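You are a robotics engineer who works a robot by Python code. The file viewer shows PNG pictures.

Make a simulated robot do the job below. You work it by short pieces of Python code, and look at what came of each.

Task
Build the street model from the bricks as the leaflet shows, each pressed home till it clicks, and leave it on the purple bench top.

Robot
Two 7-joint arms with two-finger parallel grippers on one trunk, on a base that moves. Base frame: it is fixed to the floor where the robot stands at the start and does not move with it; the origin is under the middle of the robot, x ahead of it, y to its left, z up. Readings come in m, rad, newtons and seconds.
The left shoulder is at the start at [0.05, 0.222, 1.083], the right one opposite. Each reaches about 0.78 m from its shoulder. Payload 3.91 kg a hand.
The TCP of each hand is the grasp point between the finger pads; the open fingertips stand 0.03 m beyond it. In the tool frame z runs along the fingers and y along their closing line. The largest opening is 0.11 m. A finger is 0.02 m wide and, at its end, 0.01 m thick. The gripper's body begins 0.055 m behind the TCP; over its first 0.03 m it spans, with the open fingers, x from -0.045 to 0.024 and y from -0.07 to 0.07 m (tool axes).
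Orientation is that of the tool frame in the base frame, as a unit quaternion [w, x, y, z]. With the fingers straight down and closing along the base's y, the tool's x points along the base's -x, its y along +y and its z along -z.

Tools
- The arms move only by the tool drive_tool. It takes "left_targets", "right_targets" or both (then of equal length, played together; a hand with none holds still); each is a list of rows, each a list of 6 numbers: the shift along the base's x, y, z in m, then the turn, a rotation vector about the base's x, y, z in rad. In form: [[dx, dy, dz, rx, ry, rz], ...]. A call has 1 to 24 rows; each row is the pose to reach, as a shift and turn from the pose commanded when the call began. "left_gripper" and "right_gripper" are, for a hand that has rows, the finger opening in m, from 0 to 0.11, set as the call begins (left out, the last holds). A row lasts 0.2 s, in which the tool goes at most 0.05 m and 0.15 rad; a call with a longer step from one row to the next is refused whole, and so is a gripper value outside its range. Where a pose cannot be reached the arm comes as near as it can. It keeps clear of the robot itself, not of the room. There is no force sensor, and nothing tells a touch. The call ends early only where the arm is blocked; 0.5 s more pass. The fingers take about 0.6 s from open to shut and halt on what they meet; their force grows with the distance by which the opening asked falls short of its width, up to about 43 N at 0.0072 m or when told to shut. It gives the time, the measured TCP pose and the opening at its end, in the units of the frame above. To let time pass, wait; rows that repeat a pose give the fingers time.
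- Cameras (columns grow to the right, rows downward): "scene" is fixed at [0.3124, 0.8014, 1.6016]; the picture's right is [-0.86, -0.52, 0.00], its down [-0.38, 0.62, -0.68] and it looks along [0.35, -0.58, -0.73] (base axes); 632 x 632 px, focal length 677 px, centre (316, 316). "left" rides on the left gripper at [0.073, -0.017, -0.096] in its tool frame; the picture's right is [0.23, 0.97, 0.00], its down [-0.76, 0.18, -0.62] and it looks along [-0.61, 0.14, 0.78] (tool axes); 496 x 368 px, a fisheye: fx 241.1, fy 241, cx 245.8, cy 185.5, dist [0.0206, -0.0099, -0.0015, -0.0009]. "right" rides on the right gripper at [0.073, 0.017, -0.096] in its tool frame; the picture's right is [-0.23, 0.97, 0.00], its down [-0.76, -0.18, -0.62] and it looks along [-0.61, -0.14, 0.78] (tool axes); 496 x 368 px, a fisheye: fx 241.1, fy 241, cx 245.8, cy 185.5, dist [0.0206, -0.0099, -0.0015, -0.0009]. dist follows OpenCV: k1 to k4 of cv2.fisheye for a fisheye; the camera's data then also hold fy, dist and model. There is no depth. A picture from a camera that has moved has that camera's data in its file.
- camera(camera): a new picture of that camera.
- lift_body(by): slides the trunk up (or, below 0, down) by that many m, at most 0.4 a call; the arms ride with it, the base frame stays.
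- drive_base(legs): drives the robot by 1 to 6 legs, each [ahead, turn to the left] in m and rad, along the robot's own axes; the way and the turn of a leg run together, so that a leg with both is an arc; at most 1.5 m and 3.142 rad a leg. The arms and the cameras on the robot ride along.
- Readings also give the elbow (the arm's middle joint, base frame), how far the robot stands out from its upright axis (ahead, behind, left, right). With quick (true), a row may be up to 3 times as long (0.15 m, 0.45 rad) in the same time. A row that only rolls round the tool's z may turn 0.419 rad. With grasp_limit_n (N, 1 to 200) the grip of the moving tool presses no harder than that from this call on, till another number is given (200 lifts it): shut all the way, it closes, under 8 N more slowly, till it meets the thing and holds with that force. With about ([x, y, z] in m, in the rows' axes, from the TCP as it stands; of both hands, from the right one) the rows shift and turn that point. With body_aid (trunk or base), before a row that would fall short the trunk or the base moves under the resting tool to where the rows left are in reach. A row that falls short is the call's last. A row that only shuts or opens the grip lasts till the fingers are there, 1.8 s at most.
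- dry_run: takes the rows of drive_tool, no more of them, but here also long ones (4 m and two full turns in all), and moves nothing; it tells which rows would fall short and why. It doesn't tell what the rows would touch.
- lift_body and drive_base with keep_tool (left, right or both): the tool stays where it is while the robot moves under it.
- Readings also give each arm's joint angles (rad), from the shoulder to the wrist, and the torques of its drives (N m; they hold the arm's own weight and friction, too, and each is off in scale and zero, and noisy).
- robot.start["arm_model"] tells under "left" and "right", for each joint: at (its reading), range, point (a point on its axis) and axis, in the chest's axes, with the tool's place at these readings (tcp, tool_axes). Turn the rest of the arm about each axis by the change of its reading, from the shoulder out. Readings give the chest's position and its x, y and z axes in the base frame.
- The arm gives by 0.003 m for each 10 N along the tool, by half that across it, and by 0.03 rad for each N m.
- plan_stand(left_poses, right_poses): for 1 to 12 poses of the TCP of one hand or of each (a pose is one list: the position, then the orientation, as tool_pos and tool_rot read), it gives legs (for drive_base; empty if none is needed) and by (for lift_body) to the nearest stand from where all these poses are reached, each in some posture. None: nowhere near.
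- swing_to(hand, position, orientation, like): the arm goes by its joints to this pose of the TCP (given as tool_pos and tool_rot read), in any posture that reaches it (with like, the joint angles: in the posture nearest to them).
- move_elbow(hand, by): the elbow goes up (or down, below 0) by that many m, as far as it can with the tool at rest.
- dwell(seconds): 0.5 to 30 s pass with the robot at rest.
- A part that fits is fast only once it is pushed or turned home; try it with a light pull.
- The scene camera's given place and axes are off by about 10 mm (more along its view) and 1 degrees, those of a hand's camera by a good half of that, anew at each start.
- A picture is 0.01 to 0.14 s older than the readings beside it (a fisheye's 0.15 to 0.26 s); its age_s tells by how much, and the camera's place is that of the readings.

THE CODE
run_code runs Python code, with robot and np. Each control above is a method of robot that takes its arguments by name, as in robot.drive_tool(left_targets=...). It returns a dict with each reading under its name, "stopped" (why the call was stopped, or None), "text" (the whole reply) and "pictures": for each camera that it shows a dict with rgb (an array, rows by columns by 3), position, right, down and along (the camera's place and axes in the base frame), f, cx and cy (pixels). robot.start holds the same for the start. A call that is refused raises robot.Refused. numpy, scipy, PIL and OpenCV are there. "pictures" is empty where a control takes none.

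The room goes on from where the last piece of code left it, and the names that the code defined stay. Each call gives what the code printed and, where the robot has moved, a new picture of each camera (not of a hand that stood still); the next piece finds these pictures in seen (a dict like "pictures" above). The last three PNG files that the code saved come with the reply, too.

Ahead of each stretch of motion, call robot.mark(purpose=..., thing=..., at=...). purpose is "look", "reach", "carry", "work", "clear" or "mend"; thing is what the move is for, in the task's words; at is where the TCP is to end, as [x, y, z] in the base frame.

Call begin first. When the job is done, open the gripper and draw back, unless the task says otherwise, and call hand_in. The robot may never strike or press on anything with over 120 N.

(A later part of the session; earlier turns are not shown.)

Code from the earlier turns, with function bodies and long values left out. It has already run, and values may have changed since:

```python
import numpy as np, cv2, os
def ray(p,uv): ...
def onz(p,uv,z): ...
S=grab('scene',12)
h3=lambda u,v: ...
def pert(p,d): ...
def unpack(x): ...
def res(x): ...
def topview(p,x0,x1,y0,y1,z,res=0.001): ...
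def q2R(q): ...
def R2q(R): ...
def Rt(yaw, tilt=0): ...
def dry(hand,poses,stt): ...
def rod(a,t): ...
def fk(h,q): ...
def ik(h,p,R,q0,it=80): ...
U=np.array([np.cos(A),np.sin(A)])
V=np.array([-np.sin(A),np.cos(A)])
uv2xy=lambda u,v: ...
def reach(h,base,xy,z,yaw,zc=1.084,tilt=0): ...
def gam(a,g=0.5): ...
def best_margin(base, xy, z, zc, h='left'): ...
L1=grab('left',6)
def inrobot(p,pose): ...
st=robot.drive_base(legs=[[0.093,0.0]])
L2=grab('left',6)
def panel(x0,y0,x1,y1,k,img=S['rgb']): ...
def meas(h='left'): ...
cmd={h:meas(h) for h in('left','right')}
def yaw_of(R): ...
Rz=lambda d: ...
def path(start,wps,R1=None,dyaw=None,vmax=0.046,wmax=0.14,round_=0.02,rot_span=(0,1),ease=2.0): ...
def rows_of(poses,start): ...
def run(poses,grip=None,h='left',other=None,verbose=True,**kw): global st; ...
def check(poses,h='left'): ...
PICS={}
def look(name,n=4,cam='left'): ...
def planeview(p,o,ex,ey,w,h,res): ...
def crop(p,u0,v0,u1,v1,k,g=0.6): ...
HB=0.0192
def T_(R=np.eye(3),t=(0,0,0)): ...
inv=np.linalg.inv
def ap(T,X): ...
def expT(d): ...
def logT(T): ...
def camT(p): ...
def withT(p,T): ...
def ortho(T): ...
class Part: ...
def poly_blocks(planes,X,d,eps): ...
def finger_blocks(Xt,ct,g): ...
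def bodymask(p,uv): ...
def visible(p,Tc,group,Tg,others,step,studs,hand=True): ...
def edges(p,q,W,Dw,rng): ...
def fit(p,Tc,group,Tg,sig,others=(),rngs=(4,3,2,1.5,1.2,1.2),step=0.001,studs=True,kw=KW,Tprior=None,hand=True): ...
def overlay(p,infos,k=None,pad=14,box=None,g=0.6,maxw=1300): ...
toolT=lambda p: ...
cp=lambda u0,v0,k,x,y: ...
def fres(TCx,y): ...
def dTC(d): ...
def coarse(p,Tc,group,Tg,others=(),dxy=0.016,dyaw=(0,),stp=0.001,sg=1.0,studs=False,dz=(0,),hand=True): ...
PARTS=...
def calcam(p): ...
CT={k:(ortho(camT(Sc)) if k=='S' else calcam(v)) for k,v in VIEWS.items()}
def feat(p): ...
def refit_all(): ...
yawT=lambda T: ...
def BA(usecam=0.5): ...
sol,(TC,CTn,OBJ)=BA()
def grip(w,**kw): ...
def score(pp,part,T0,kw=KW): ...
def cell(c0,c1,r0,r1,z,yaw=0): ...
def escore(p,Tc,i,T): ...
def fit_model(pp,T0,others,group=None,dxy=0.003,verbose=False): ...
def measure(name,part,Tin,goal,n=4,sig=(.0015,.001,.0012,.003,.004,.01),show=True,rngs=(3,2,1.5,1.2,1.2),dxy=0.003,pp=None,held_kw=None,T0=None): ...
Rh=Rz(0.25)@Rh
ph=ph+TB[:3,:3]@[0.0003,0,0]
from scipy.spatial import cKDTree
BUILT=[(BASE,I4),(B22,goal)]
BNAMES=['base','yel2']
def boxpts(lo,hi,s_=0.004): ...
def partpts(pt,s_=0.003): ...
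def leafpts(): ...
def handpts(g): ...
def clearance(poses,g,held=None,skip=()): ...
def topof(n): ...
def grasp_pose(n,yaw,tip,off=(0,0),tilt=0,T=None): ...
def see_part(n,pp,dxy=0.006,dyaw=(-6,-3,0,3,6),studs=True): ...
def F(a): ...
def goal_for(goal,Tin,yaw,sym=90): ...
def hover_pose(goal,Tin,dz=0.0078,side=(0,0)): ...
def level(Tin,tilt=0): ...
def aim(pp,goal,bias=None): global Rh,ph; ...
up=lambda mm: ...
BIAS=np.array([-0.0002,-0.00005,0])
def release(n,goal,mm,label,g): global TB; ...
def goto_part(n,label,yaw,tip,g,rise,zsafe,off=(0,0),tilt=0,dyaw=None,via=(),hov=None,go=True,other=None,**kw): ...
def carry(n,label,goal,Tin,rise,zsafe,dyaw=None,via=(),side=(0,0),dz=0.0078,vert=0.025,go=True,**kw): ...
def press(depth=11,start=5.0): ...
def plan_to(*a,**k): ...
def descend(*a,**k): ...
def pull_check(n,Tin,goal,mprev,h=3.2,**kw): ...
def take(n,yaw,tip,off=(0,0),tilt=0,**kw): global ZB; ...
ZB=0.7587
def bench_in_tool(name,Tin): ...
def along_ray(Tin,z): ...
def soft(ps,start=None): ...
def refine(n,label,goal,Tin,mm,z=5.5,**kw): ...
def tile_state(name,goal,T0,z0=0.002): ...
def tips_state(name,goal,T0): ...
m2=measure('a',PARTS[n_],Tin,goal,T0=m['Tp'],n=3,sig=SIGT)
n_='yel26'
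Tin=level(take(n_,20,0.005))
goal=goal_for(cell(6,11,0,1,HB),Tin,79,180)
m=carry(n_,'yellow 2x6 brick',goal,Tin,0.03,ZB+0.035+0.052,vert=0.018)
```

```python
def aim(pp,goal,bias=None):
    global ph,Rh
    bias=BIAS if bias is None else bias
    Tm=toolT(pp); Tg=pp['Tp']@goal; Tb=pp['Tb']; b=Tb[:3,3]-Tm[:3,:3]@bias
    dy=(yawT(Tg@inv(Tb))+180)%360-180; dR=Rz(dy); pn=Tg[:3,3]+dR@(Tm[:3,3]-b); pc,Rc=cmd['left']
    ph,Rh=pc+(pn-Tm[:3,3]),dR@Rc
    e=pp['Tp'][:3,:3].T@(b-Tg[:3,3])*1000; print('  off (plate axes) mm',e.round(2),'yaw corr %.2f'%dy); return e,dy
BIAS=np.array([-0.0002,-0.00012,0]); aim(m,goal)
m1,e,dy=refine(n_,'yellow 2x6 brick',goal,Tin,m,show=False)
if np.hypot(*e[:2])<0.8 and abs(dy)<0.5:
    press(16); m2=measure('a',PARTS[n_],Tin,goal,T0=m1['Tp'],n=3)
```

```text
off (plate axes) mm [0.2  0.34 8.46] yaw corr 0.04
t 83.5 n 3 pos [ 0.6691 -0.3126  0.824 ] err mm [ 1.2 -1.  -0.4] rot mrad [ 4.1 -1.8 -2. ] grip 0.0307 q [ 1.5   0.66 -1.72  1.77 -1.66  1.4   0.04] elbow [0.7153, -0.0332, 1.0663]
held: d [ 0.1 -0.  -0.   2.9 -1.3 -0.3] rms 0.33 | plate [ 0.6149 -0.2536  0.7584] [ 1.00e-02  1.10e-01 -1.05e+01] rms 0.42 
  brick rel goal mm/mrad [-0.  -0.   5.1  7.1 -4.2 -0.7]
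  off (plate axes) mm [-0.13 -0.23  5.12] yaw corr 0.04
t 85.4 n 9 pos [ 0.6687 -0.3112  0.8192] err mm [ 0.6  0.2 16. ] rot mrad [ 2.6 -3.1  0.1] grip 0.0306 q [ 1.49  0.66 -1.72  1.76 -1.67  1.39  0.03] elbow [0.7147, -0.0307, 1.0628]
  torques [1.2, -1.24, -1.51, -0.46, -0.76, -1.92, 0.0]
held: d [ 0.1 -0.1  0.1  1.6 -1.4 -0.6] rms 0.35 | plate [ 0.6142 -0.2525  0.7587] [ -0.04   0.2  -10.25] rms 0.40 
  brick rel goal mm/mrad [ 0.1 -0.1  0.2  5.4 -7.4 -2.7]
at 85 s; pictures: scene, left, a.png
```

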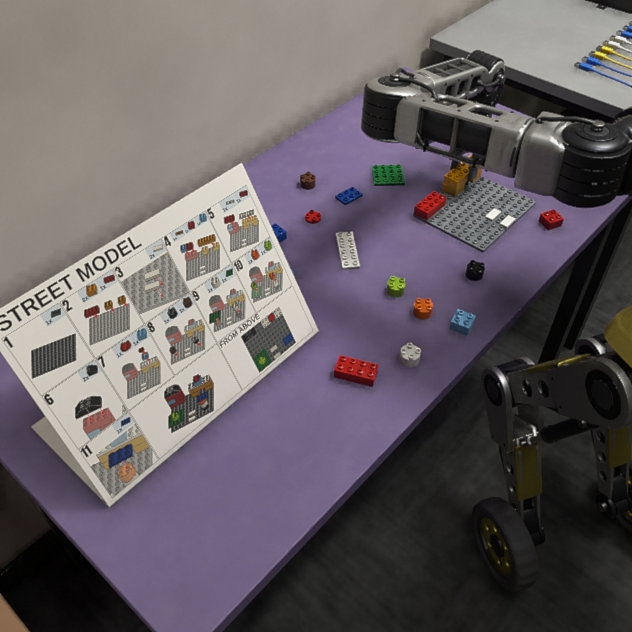

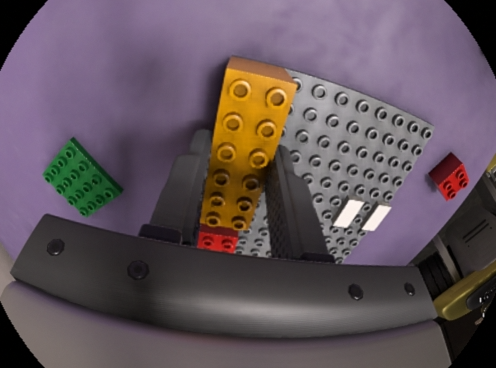

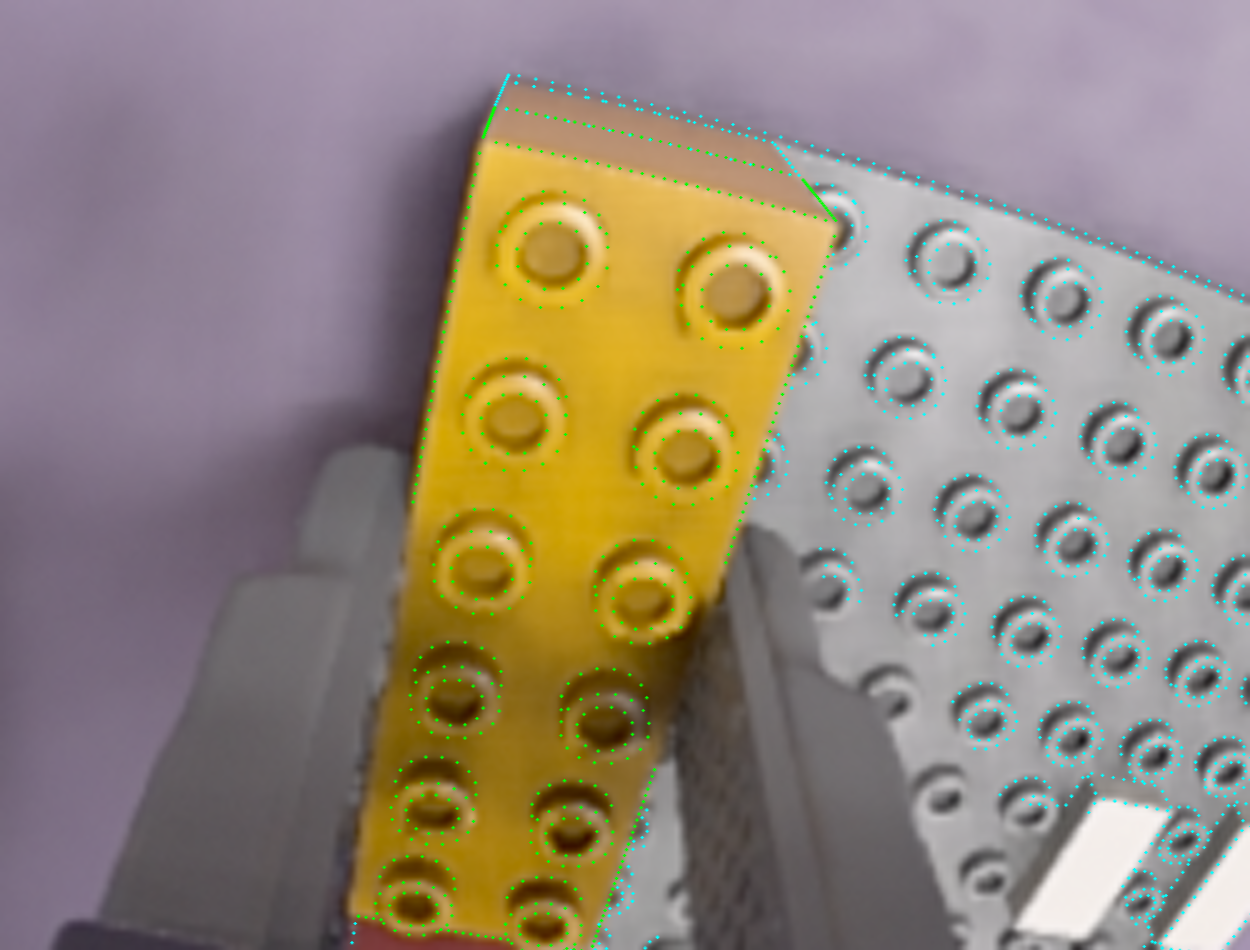

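```python
ok,m3=pull_check(n_,Tin,goal,m2)
if ok:
    release(n_,goal,m3,'yellow 2x6 brick',0.052)
    pp=goto_part('red22','red 2x2 brick',55,0.007,0.052,0.028,ZB+0.03+0.062)
```

```text
t 86.6 n 4 pos [ 0.6686 -0.3113  0.8217] err mm [ 0.5  0.1 -0.7] rot mrad [ 1.3 -1.5  0.1] grip 0.0306 q [ 1.49  0.66 -1.72  1.77 -1.67  1.4   0.04] elbow [0.7141, -0.0317, 1.0674]
held: d [ 0.1 -0.1  0.1  1.6 -1.4 -1. ] rms 0.35 | plate [ 0.614  -0.2527  0.7611] [ -0.12   0.14 -10.24] rms 0.40 
  brick rel goal mm/mrad [ 0.1 -0.1  0.2  5.3 -5.2 -3.1]
  gap change in the pull 0.02 mm, hand rose 2.5
t 87.5 n 1 pos [ 0.669  -0.3117  0.8198] err mm [ 0.9 -0.3  0.4] rot mrad [ 1.3 -1.5  0.1] grip 0.0306 q [ 1.49  0.66 -1.72  1.77 -1.67  1.4   0.04] elbow [0.7151, -0.0302, 1.0642]
t 88.1 n 1 pos [ 0.6686 -0.3116  0.8194] err mm [ 0.5 -0.2 -0. ] rot mrad [ 1.3 -1.5  0.1] grip 0.0514 q [ 1.49  0.66 -1.72  1.77 -1.68  1.39  0.04] elbow [0.7144, -0.029, 1.0613]
10 every row is in reach | 0:on:yel26 9, 1:on:yel26 8, 2:on:yel26 14, 6:red22 17, 7:red22 16, 8:red22 16, 9:red22 16, 10:red22 10
t 90.8 n 10 pos [ 0.4741 -0.2891  0.8237] err mm [-0.3  0.1  0.3] rot mrad [ 1.9 -3.5  2.6] grip 0.0514 q [ 1.49  0.39 -1.76  2.22 -1.77  1.44  0.36] elbow [0.6975, -0.1088, 1.0551]
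red22 [ 0.4745 -0.2886  0.7598] yaw -34.9 rms 0.26 moved mm [0.1 0.6 2.5]
at 91 s; pictures: scene, left, a.png
```

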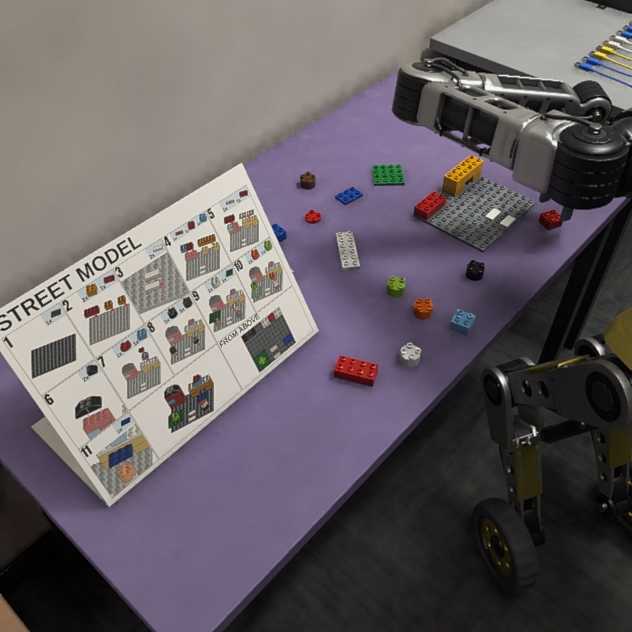

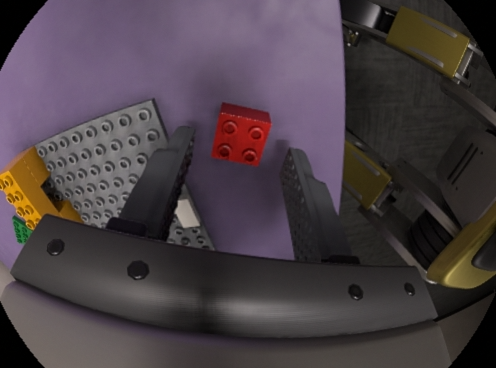

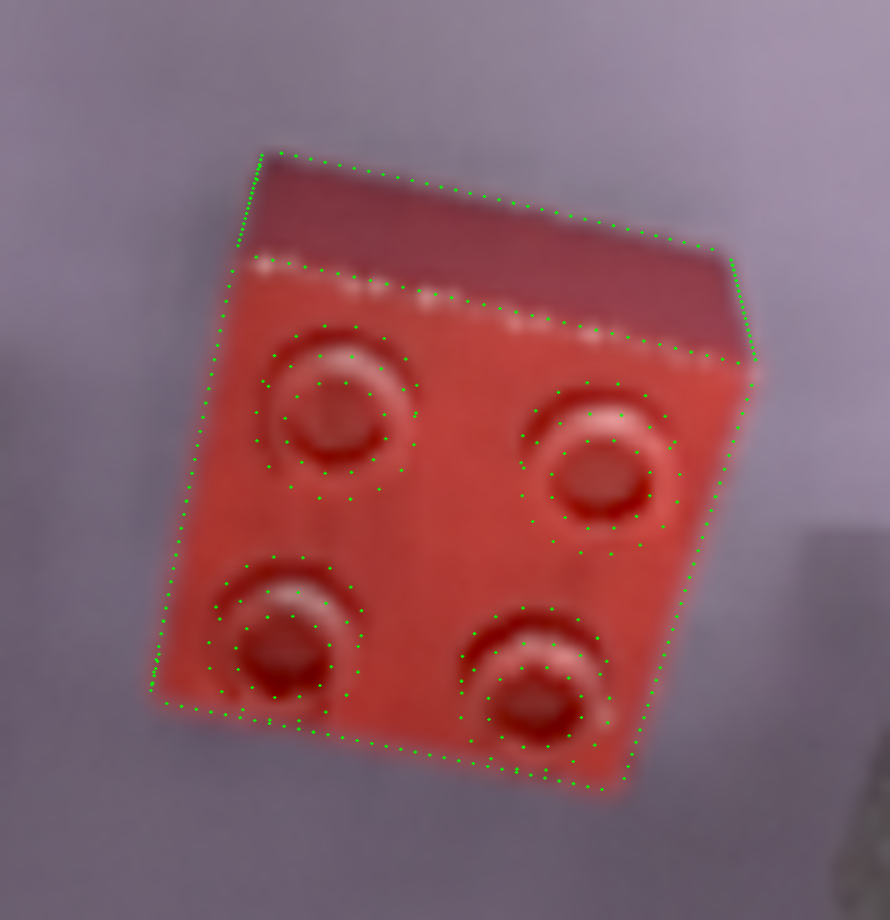

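```python
n_='red22'; Tin=level(take(n_,55,0.006))
goal=goal_for(cell(2,3,0,1,HB),Tin,79,90)
m=carry(n_,'red 2x2 brick',goal,Tin,0.028,ZB+0.036+0.055,vert=0.018)
if m is not None and np.abs(m['rel'][:2,3]).max()<0.004:
    m1,e,dy=refine(n_,'red 2x2 brick',goal,Tin,m)
```

```text
t 91.9 n 5 pos [ 0.4752 -0.2892  0.7956] err mm [ 0.4 -0.4  0.1] rot mrad [1.8 0.9 1.7] grip 0.0514 q [ 1.44  0.4  -1.82  2.2  -1.85  1.4   0.34] elbow [0.6933, -0.1083, 1.0404]
t 92.5 n 1 pos [ 0.4752 -0.2892  0.7956] err mm [ 0.4 -0.4  0.1] rot mrad [-0.9  1.8  1.7] grip 0.0303 q [ 1.44  0.4  -1.82  2.2  -1.85  1.4   0.34] elbow [0.6933, -0.1083, 1.0404]
open: in tool [ 0.1  0.4 36.4] ideal [ 0.  0. 36.] z 0.7592 rms 0.29
shut: in tool [-0.1  0.2 36.5] d [-0.2  0.3 -0.1  6.3 -0.8 -0.6] rms 0.31
11 every row is in reach yaw 80 | 5:on:yel26 16, 6:on:red24b 18, 7:on:red24b 6, 8:on:red24b 4, 9:on:red24b 3, 10:on:red24b 3
t 94.9 n 11 pos [ 0.6858 -0.2172  0.8283] err mm [ 0.1 -0.2 -0.6] rot mrad [4.4 1.  1.2] grip 0.0302 q [ 1.52  0.99 -1.73  2.01 -1.69  1.4  -0.04] elbow [0.7033, 0.0667, 1.0712]
held: d [ 0.1 -0.3  0.2  3.4 -1.7 -0.9] rms 0.38 | plate [ 0.6142 -0.2527  0.7596] [-1.000e-02  1.500e-01 -1.038e+01] rms 0.37 
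  brick rel goal mm/mrad [-0.1 -0.2  7.   7.7 -2.6  2.6]
  off (plate axes) mm [-0.26 -0.37  6.95] yaw corr -0.15
t 95.9 n 3 pos [ 0.6877 -0.2167  0.8263] err mm [ 1.7 -0.  -1.1] rot mrad [3.1 2.6 3.9] grip 0.0302 q [ 1.55  0.99 -1.77  2.01 -1.67  1.38 -0.04] elbow [0.7053, 0.0634, 1.0769]
held: d [ 0.1 -0.3  0.2  3.6 -1.7 -0.7] rms 0.41 | plate [ 0.616  -0.2522  0.7586] [ -0.05   0.2  -10.39] rms 0.37 
  brick rel goal mm/mrad [-0.1 -0.2  6.1  7.1 -2.2  3.2]
  off (plate axes) mm [-0.25 -0.44  6.08] yaw corr -0.18
at 96 s; pictures: scene, left, grasp.png, a.png
```

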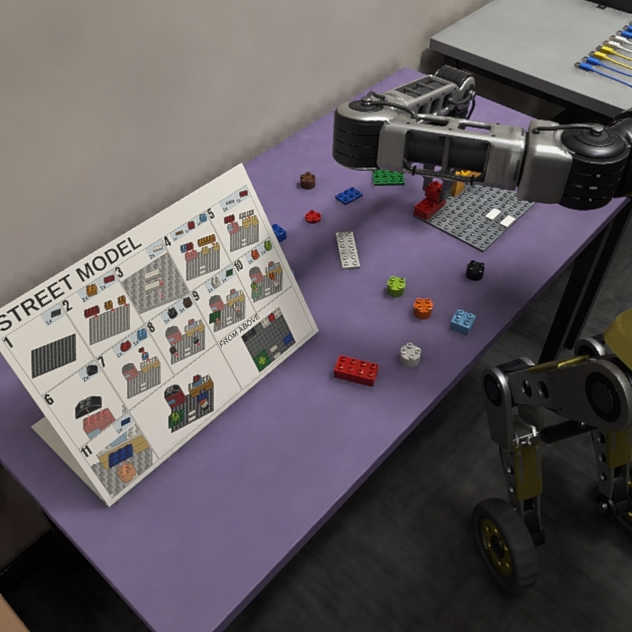

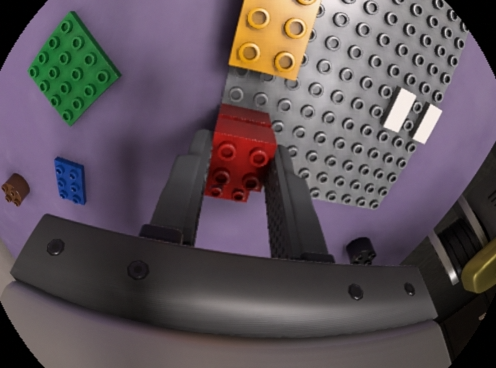

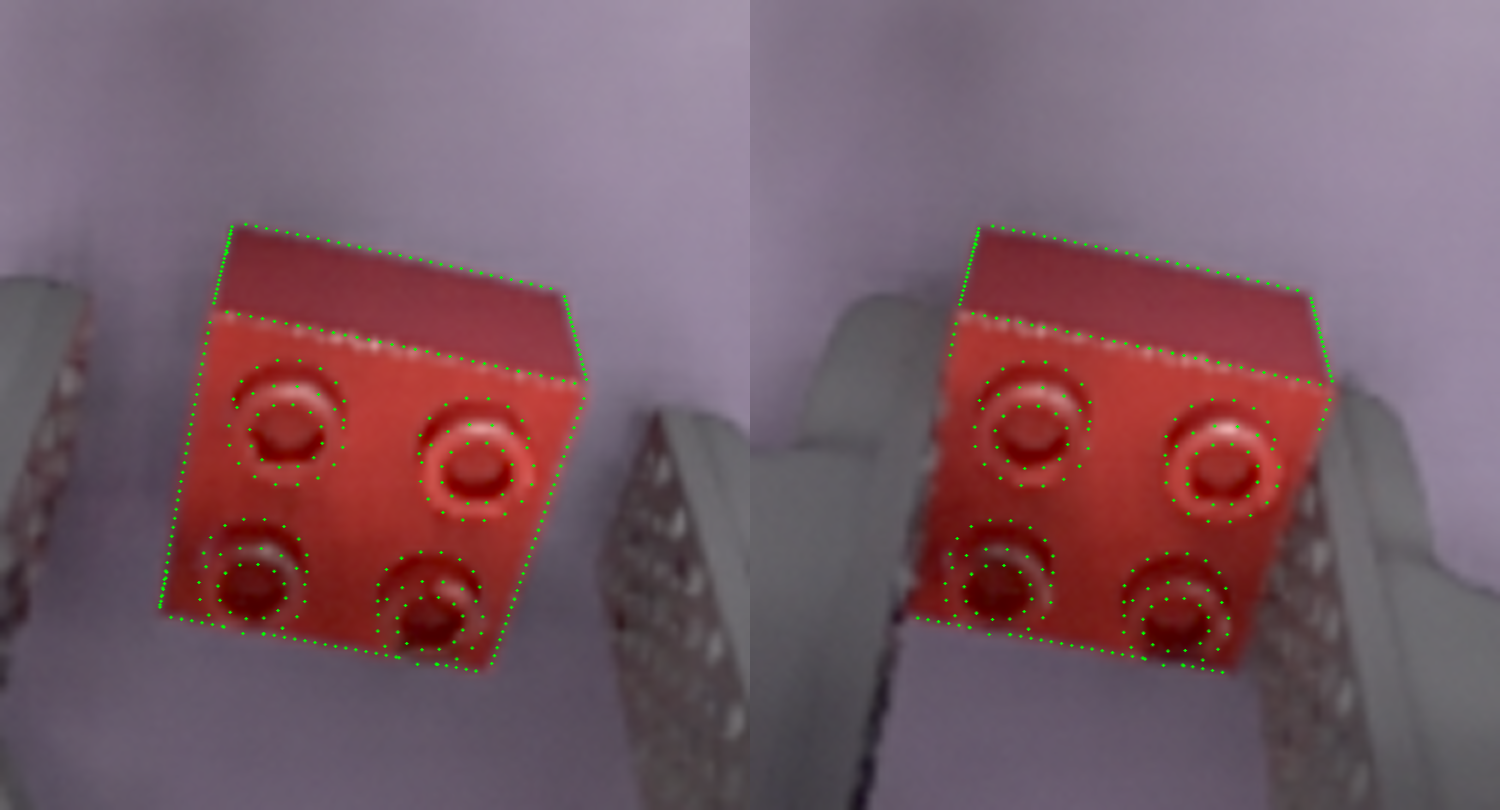

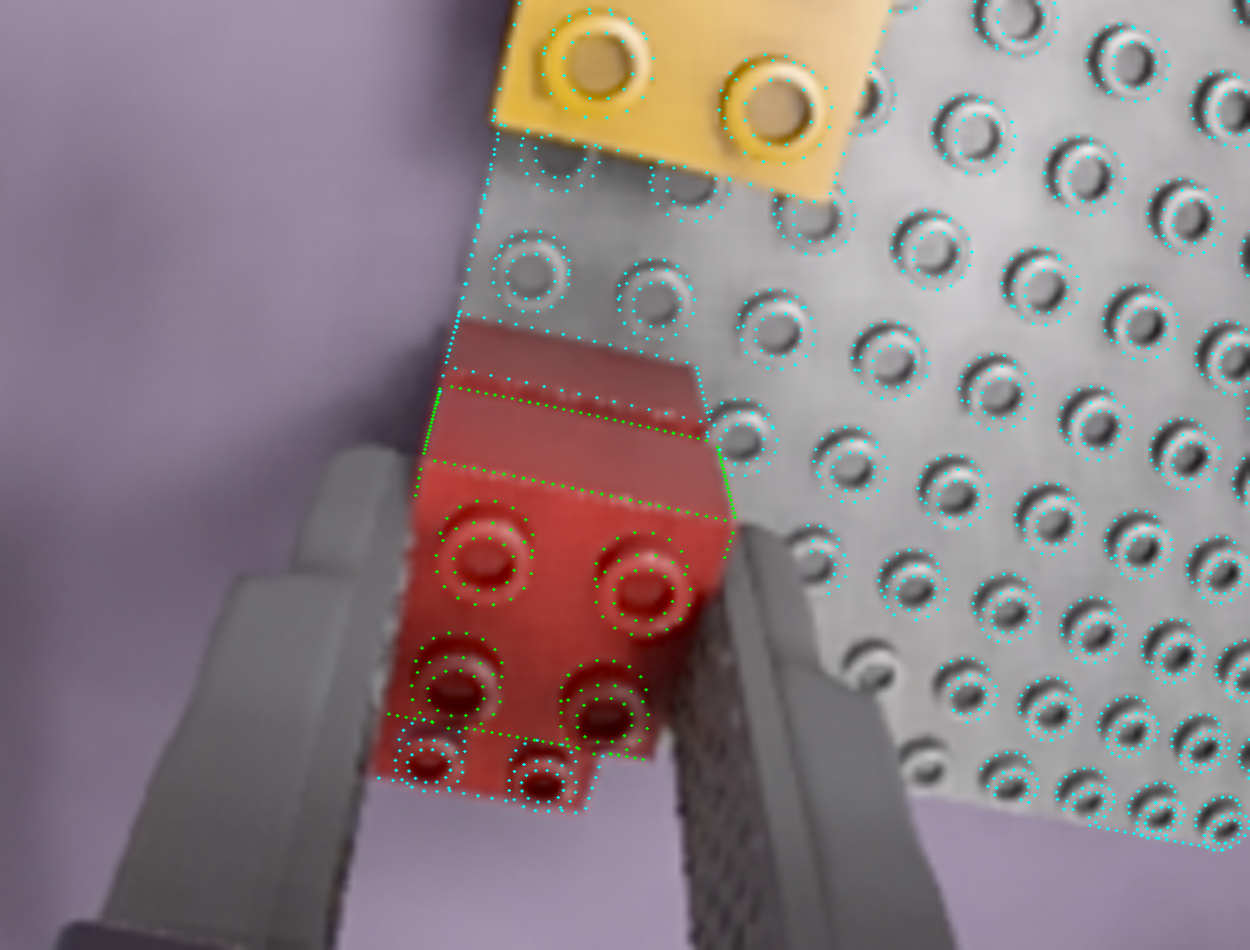

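```python
def half():
    global ph,Rh
    pc,Rc=cmd['left']; ph=np.r_[(ph[:2]+pc[:2])/2,ph[2]]; Rh=Rz(yawT(T_(Rh@Rc.T))/2)@Rc
half(); press(11); m2=measure('a',PARTS[n_],Tin,goal,T0=m1['Tp'],n=3)
```

```text
t 97.8 n 8 pos [ 0.6873 -0.2167  0.8207] err mm [ 1.1 -0.2 10.4] rot mrad [ 1.3 -1.5  2.6] grip 0.0302 q [ 1.53  0.99 -1.77  2.   -1.69  1.37 -0.05] elbow [0.7031, 0.0625, 1.07]
  torques [1.94, -1.22, -0.11, -0.79, -0.66, -1.31, 0.02]
held: d [ 0.1 -0.3  0.1  2.  -2.2  0.2] rms 0.36 | plate [ 0.6155 -0.2526  0.7594] [  0.12   0.05 -10.43] rms 0.37 
  brick rel goal mm/mrad [ 0.1  0.2 -0.7  1.4 -4.4  2. ]
at 98 s; pictures: scene, left, a.png
```

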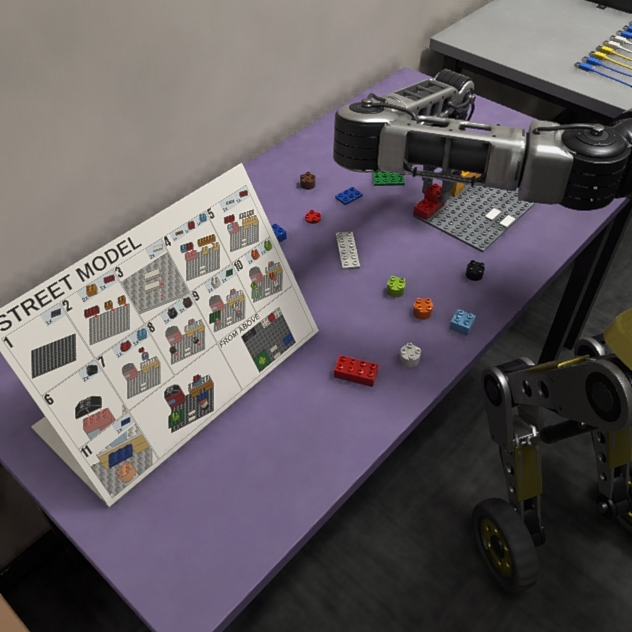

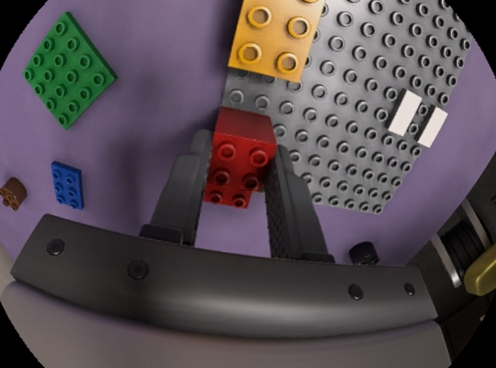

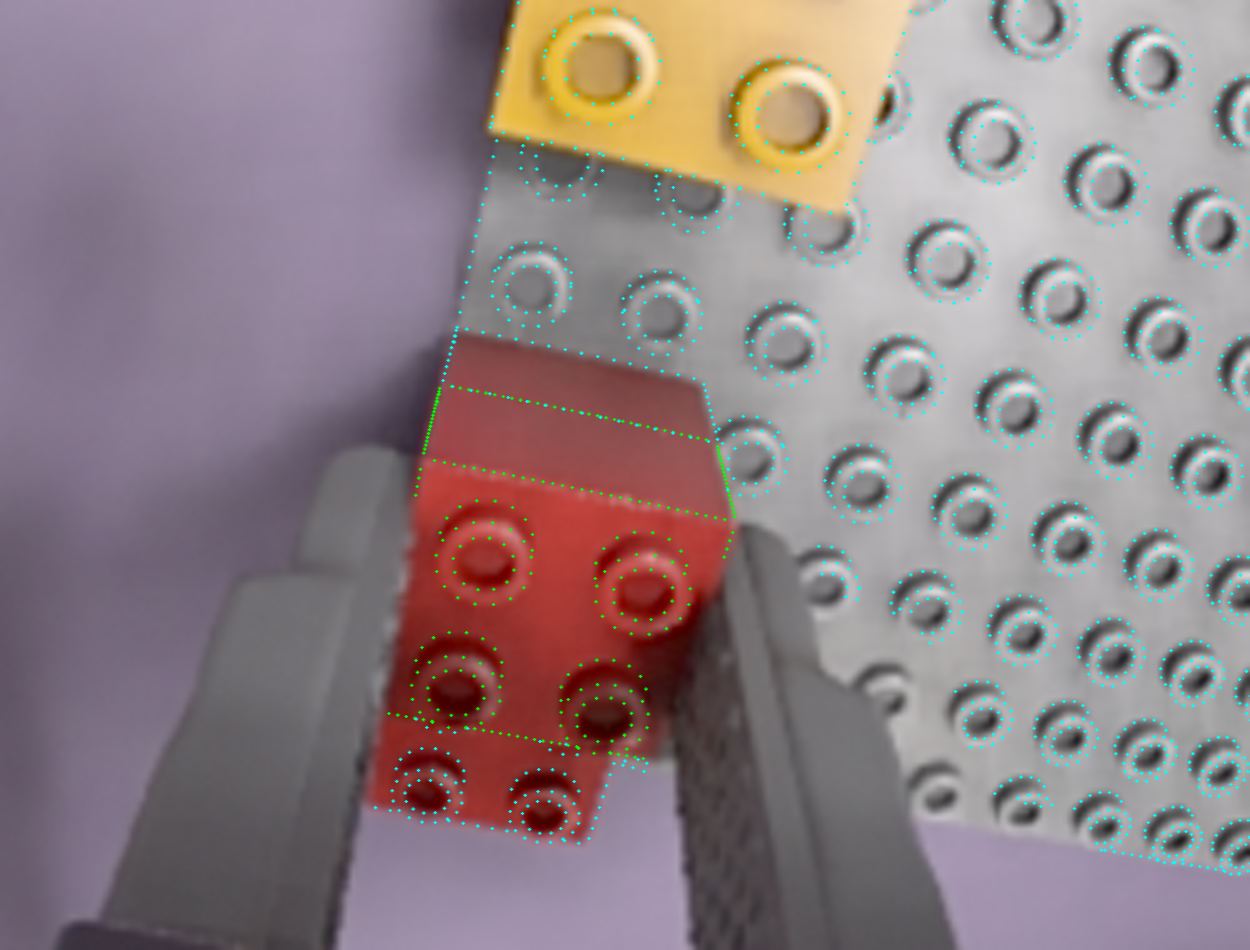

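```python
ok,m3=pull_check(n_,Tin,goal,m2)
if ok: release(n_,goal,m3,'red 2x2 brick',0.052)
Sx=withT(S,CT['S']); L2x=withT(L2,CT['L2']); L1x=withT(L1,CT['L1']); q_=PICS['red24b_pick']; Rx=withT(q_,toolT(q_)@TC)
for nm,X in [('front S',onz(Sx,(318.5,330.5),ZB)[0]),('front L2',onz(L2x,h3(1390,133),ZB)[0]),('back L2',onz(L2x,h3(1369,367),ZB)[0]),('front R',onz(Rx,(149,151),ZB)[0]),('left S',onz(Sx,(110,505.5),ZB)[0])]:
    print(nm,X.round(3),(X[:2]@U).round(4),(X[:2]@V).round(4))
d=ray(Sx,(241.5,163))[0]
for v_ in (0.300,0.305,0.31):
    X=Sx['position']+d*(v_-Sx['position'][:2]@V)/(d[:2]@V); print(v_,(X[:2]@U).round(3),X[2].round(3))
for n in('lblue2','slope2','blue24','green22'): print(n,(OBJ[n][:2,3]@U).round(3),(OBJ[n][:2,3]@V).round(3))
def arm_clear(poses,q0=None):
    """least distance of forearm / upper arm axis to the leaflet, by my own IK"""
    q=np.array(q0 or st['left_joint angles']); Rc_=np.array(st['chest axes']).T; pc_=np.array(st['chest position']); tree=cKDTree(leafpts()); o=[]
    for p_,R_ in poses:
        q,e,pt=ik('left',Rc_.T@(p_-pc_),Rc_.T@R_,q); W=pt@Rc_.T+pc_
        f=np.linspace(0,1,15)[:,None]; o.append((tree.query(W[3]+f*(W[5]-W[3]))[0].min(),tree.query(W[3])[0]))
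    return np.round(np.min(o,0),3),q.round(2),W[3].round(3)
for tl in (0,8,12):
    Tg=grasp_pose('lblue2',73,0.008,tilt=tl); ps=plan_to(T_(t=[0,0,0.027])@Tg,0.028,ZB+0.03+0.06,vert=0.01,via=[(0.80,0.02,ZB+0.085)])+[(Tg[:3,3],Tg[:3,:3])]
    print(tl,clearance(ps,0.052),arm_clear(ps))
```

```text
t 98.8 n 4 pos [ 0.6876 -0.217   0.8225] err mm [ 1.4 -0.5 -2. ] rot mrad [ 5.4 -3.3  1.1] grip 0.0302 q [ 1.54  0.99 -1.77  2.01 -1.68  1.38 -0.04] elbow [0.7054, 0.0663, 1.0706]
held: d [ 0.1 -0.5  0.3  1.8 -1.9  0.9] rms 0.38 | plate [ 0.6161 -0.2525  0.7603] [  0.63  -0.32 -10.51] rms 0.37 
  brick rel goal mm/mrad [ 0.   0.1 -0.4 -3.4  1.4  2.3]
  gap change in the pull 0.25 mm, hand rose 1.8
t 99.3 n 1 pos [ 0.6858 -0.2169  0.8208] err mm [-0.4 -0.4 -0.7] rot mrad [1.5 1.3 1.1] grip 0.0302 q [ 1.53  0.99 -1.77  2.   -1.69  1.37 -0.04] elbow [0.7045, 0.0653, 1.0678]
t 99.9 n 1 pos [ 0.6859 -0.2169  0.8209] err mm [-0.3 -0.4 -0.6] rot mrad [1.5 1.3 2.6] grip 0.0523 q [ 1.53  0.99 -1.77  2.   -1.69  1.37 -0.04] elbow [0.7045, 0.0653, 1.0678]
front S [0.713 0.177 0.759] 0.6687 0.3038
front L2 [0.715 0.187 0.759] 0.6688 0.3145
back L2 [0.902 0.15  0.759] 0.8601 0.3115
front R [0.711 0.185 0.759] 0.6656 0.312
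left S [0.79  0.591 0.759] 0.6696 0.7248
0.3 0.824 1.015
0.305 0.818 1.021
0.31 0.812 1.026
lblue2 0.802 0.255
slope2 0.956 0.225
blue24 0.888 0.2
green22 0.924 0.285
0 0:on:red22 9, 1:on:red22 10, 8:leaflet 2, 9:leaflet 1, 10:leaflet 1, 11:leaflet 1, 12:leaflet 1, 13:leaflet 1 (array([0.042, 0.18 ]), array([ 1.55,  1.68, -1.86,  1.56, -1.57,  1.26, -1.3 ]), array([0.593, 0.233, 1.075]))
8 0:on:red22 9, 1:on:red22 10, 8:leaflet 15, 9:leaflet 7, 10:leaflet 6, 11:leaflet 6, 12:leaflet 6, 13:leaflet 5 (array([0.07 , 0.179]), array([ 1.55,  1.65, -1.87,  1.64, -1.73,  1.31, -1.16]), array([0.599, 0.228, 1.075]))
12 0:on:red22 9, 1:on:red22 10, 9:leaflet 13, 10:leaflet 12, 11:leaflet 12, 12:leaflet 12, 13:lblue2 10 (array([0.081, 0.179]), array([ 1.55,  1.63, -1.88,  1.67, -1.8 ,  1.34, -1.09]), array([0.604, 0.225, 1.075]))
at 100 s; pictures: scene, left
```

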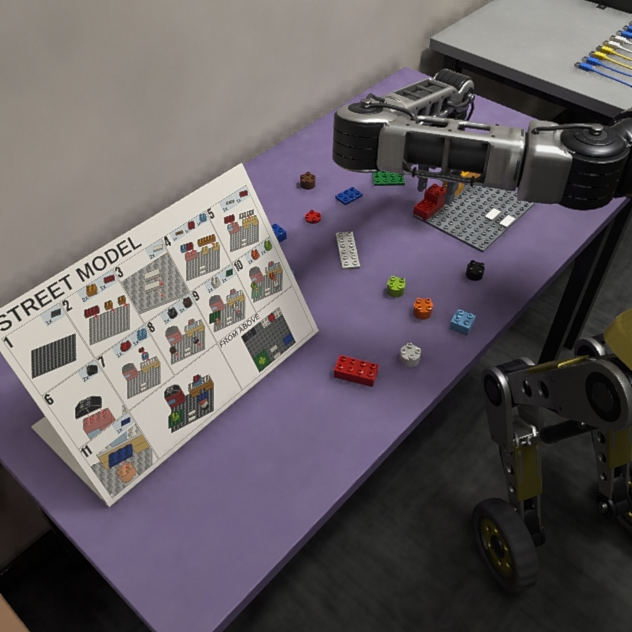

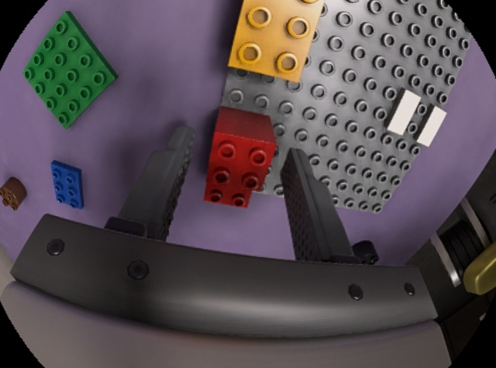

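```python
pp=goto_part('lblue2','light blue 2x2 brick',73,0.008,0.052,0.028,ZB+0.03+0.062,tilt=12,via=[(0.80,0.02,ZB+0.088)])
```

```text
13 every row is in reach | 0:on:red22 9, 1:on:red22 11, 9:leaflet 13, 10:leaflet 12, 11:leaflet 12, 12:leaflet 12, 13:lblue2 10
t 102.7 n 13 pos [0.8338 0.0987 0.8218] err mm [ 0.1  0.1 -0.9] rot mrad [1.1 0.5 1.3] grip 0.0523 q [ 1.48  1.66 -1.72  1.69 -1.78  1.42 -1.11] elbow [0.5999, 0.2287, 1.08]
lblue2 [0.8341 0.1043 0.7586] yaw -15.9 rms 0.33 moved mm [-1.4 -0.3  1.2]
at 103 s; pictures: scene, left, a.png
```

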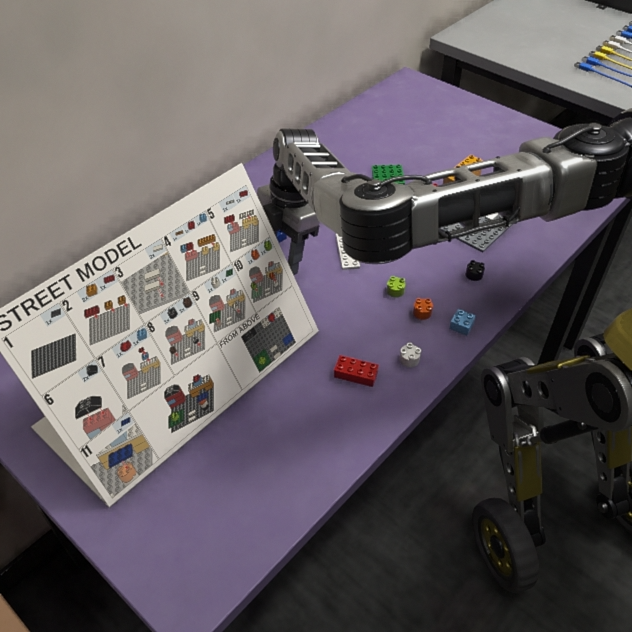

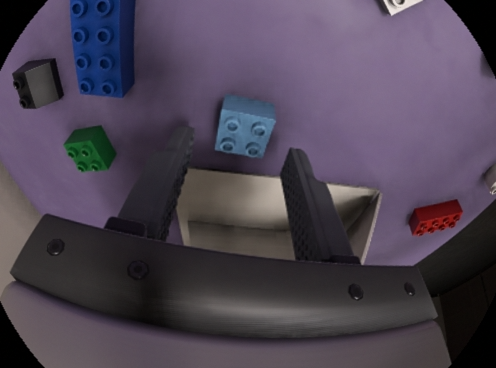

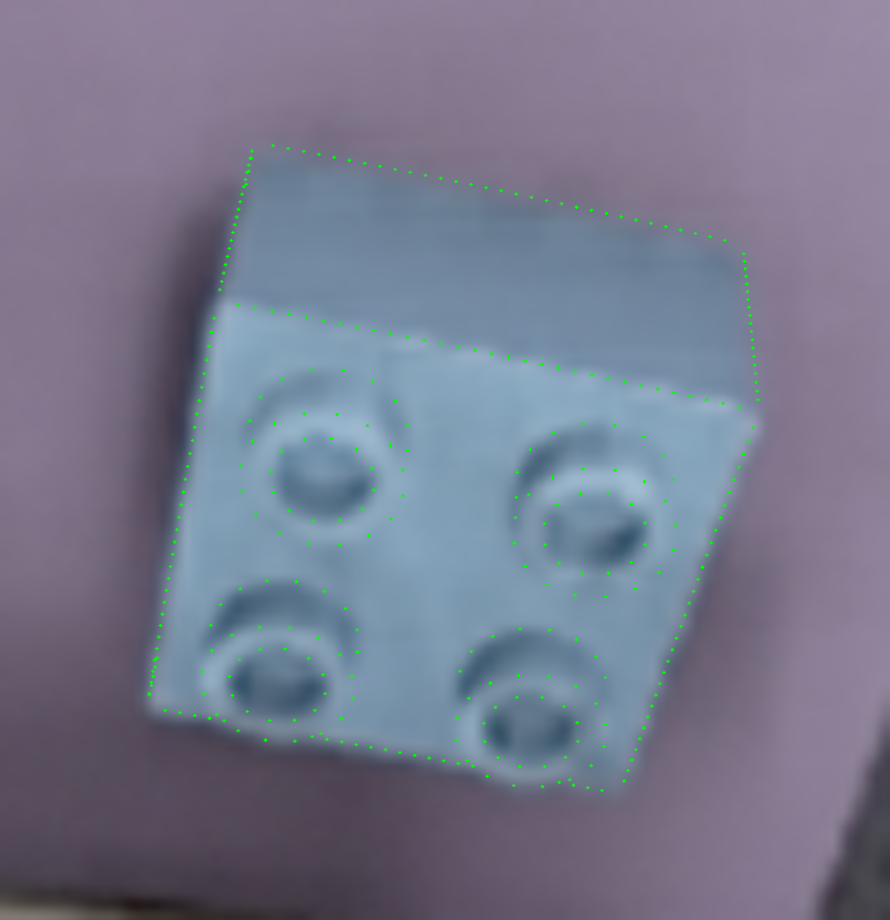

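```python
n_='lblue2'; Tin=level(take(n_,73,0.008,off=(0,0.0015),tilt=12),12)
goal=goal_for(cell(0,1,0,1,HB),Tin,79,90)
m=carry(n_,'light blue 2x2 brick',goal,Tin,0.03,ZB+0.038+0.05,vert=0.022,side=(0,0.0035),via=[(0.81,0.04,ZB+0.088)])
```

```text
t 103.6 n 4 pos [0.8329 0.099  0.7966] err mm [ 0.2 -0.6 -0.3] rot mrad [ 0.6  1.5 -1.6] grip 0.0523 q [ 1.43  1.64 -1.76  1.66 -1.79  1.33 -1.09] elbow [0.6049, 0.2251, 1.0753]
t 104.7 n 1 pos [0.8329 0.099  0.7966] err mm [ 0.2 -0.6 -0.3] rot mrad [ 0.6  1.5 -1.6] grip 0.0303 q [ 1.43  1.64 -1.76  1.66 -1.79  1.33 -1.09] elbow [0.6029, 0.2248, 1.077]
open: in tool [ 4.   0.  37.3] ideal [ 3.1 -0.  37.5] z 0.7593 rms 0.39
shut: in tool [ 3.6  0.1 37.5] d [-0.1  0.4 -0.2  6.5 -0.3  3.4] rms 0.42
13 every row is in reach yaw 79 | 0:leaflet 12, 8:on:red22 5, 9:on:red22 4, 10:on:red24b 4, 11:on:red24b 3, 12:on:red24b 3
t 107.4 n 13 pos [ 0.6935 -0.1848  0.8297] err mm [-0.   1.5 -0.2] rot mrad [ 2.6 -1.4 -5.7] grip 0.0303 q [ 1.45  0.97 -1.65  1.99 -1.72  1.65 -0.05] elbow [0.7037, 0.0601, 1.056]
held: d [-0.  -0.2 -0.1  1.8 -1.2  2.9] rms 0.39 | plate [ 0.6153 -0.2514  0.7601] [ -0.04   0.07 -10.43] rms 0.37 
  brick rel goal mm/mrad [ 0.8  3.7  6.5  5.4 -3.3 -4.1]
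  off (plate axes) mm [0.65 3.54 6.48] yaw corr 0.24
at 107 s; pictures: scene, left, grasp.png, a.png
```

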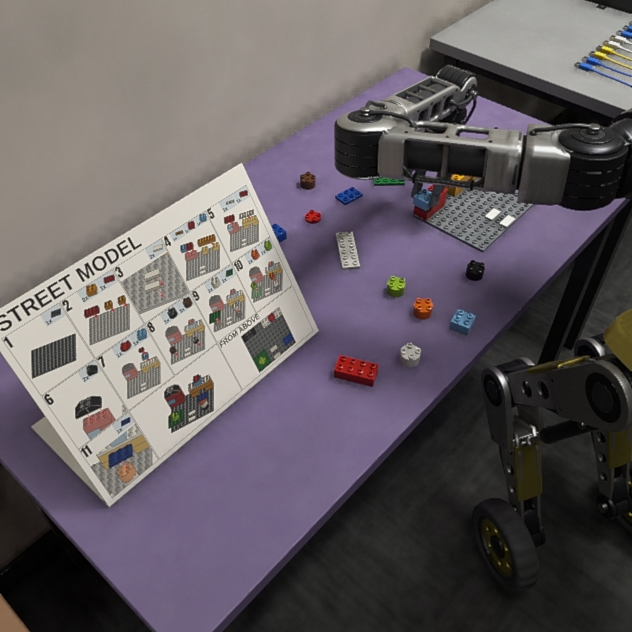

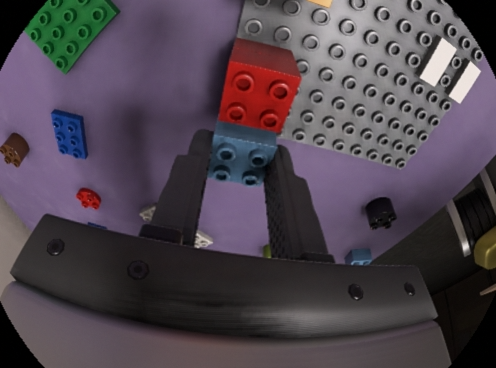

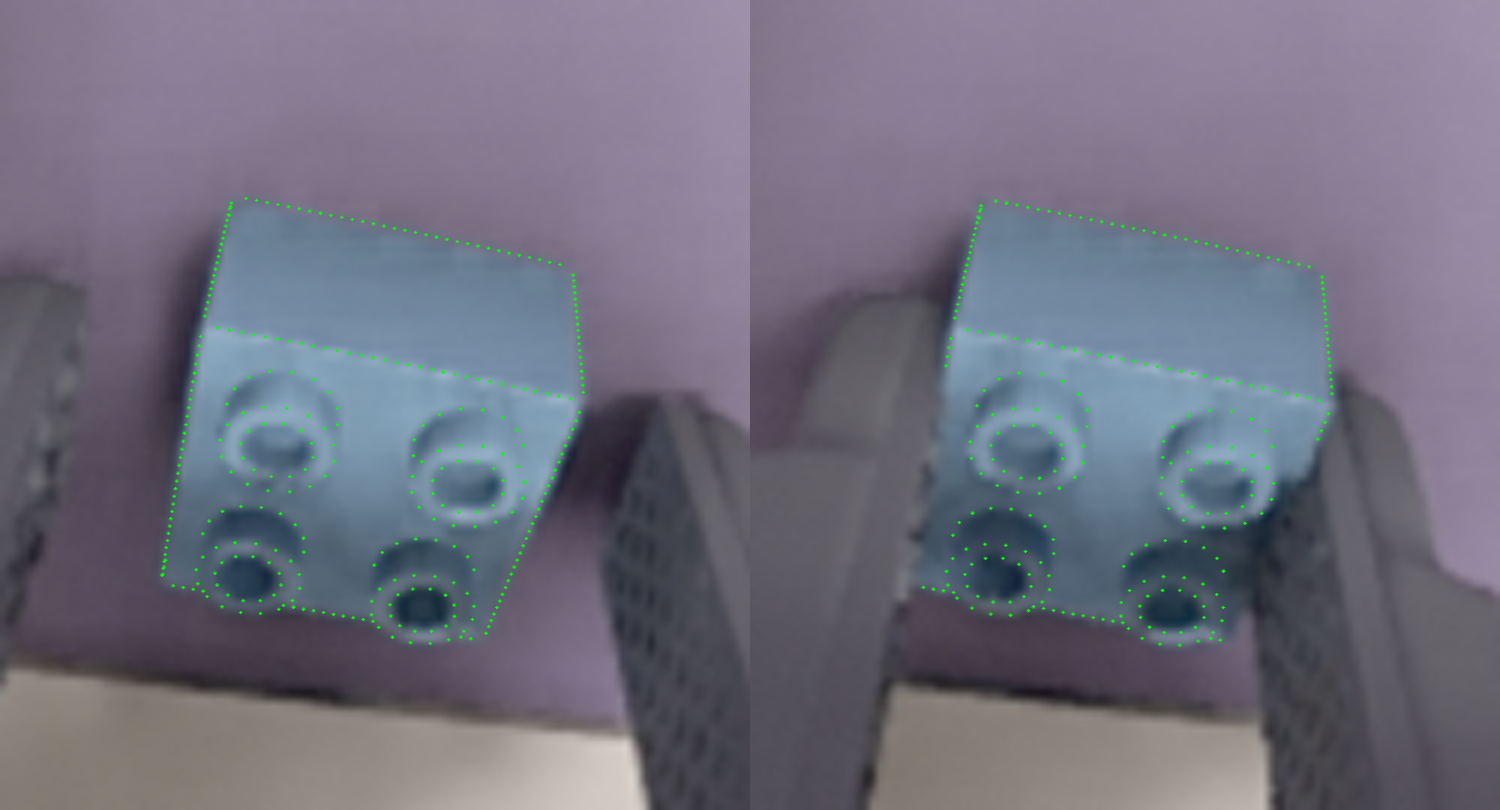

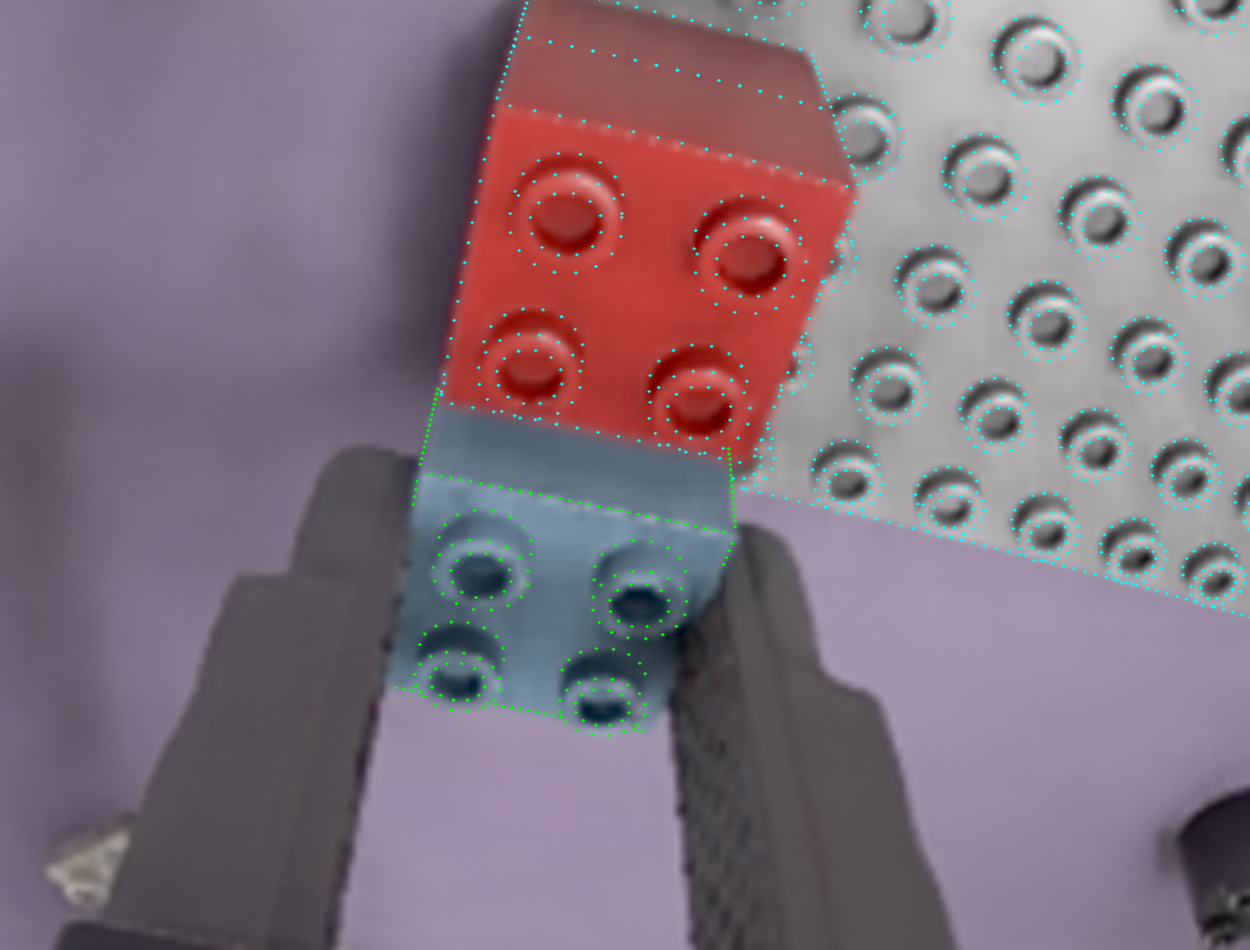

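```python
robot.mark(purpose='work',thing='light blue 2x2 brick',at=F(ph))
pc=cmd['left'][0]; run([((pc+up(6.2)[0])/2,Rh),up(6.0),up(5.8),up(5.7)])
m1=measure('a',PARTS[n_],Tin,goal,T0=m['Tp']); e,dy=aim(m1,goal)
```

```text
t 108.3 n 4 pos [ 0.6924 -0.1891  0.8287] err mm [ 0.2  0.5 -0.4] rot mrad [ 1.  -1.   1.7] grip 0.0303 q [ 1.45  0.96 -1.65  1.99 -1.72  1.65 -0.04] elbow [0.7078, 0.0569, 1.0541]
held: d [ 0.  -0.4  0.   1.1 -0.7  2. ] rms 0.40 | plate [ 0.6148 -0.2526  0.7592] [ -0.09   0.07 -10.28] rms 0.36 
  brick rel goal mm/mrad [ 1.   0.2  6.7  3.9 -2.7  3.8]
  off (plate axes) mm [ 0.86 -0.02  6.61] yaw corr -0.22
at 108 s; pictures: scene, left, a.png
```

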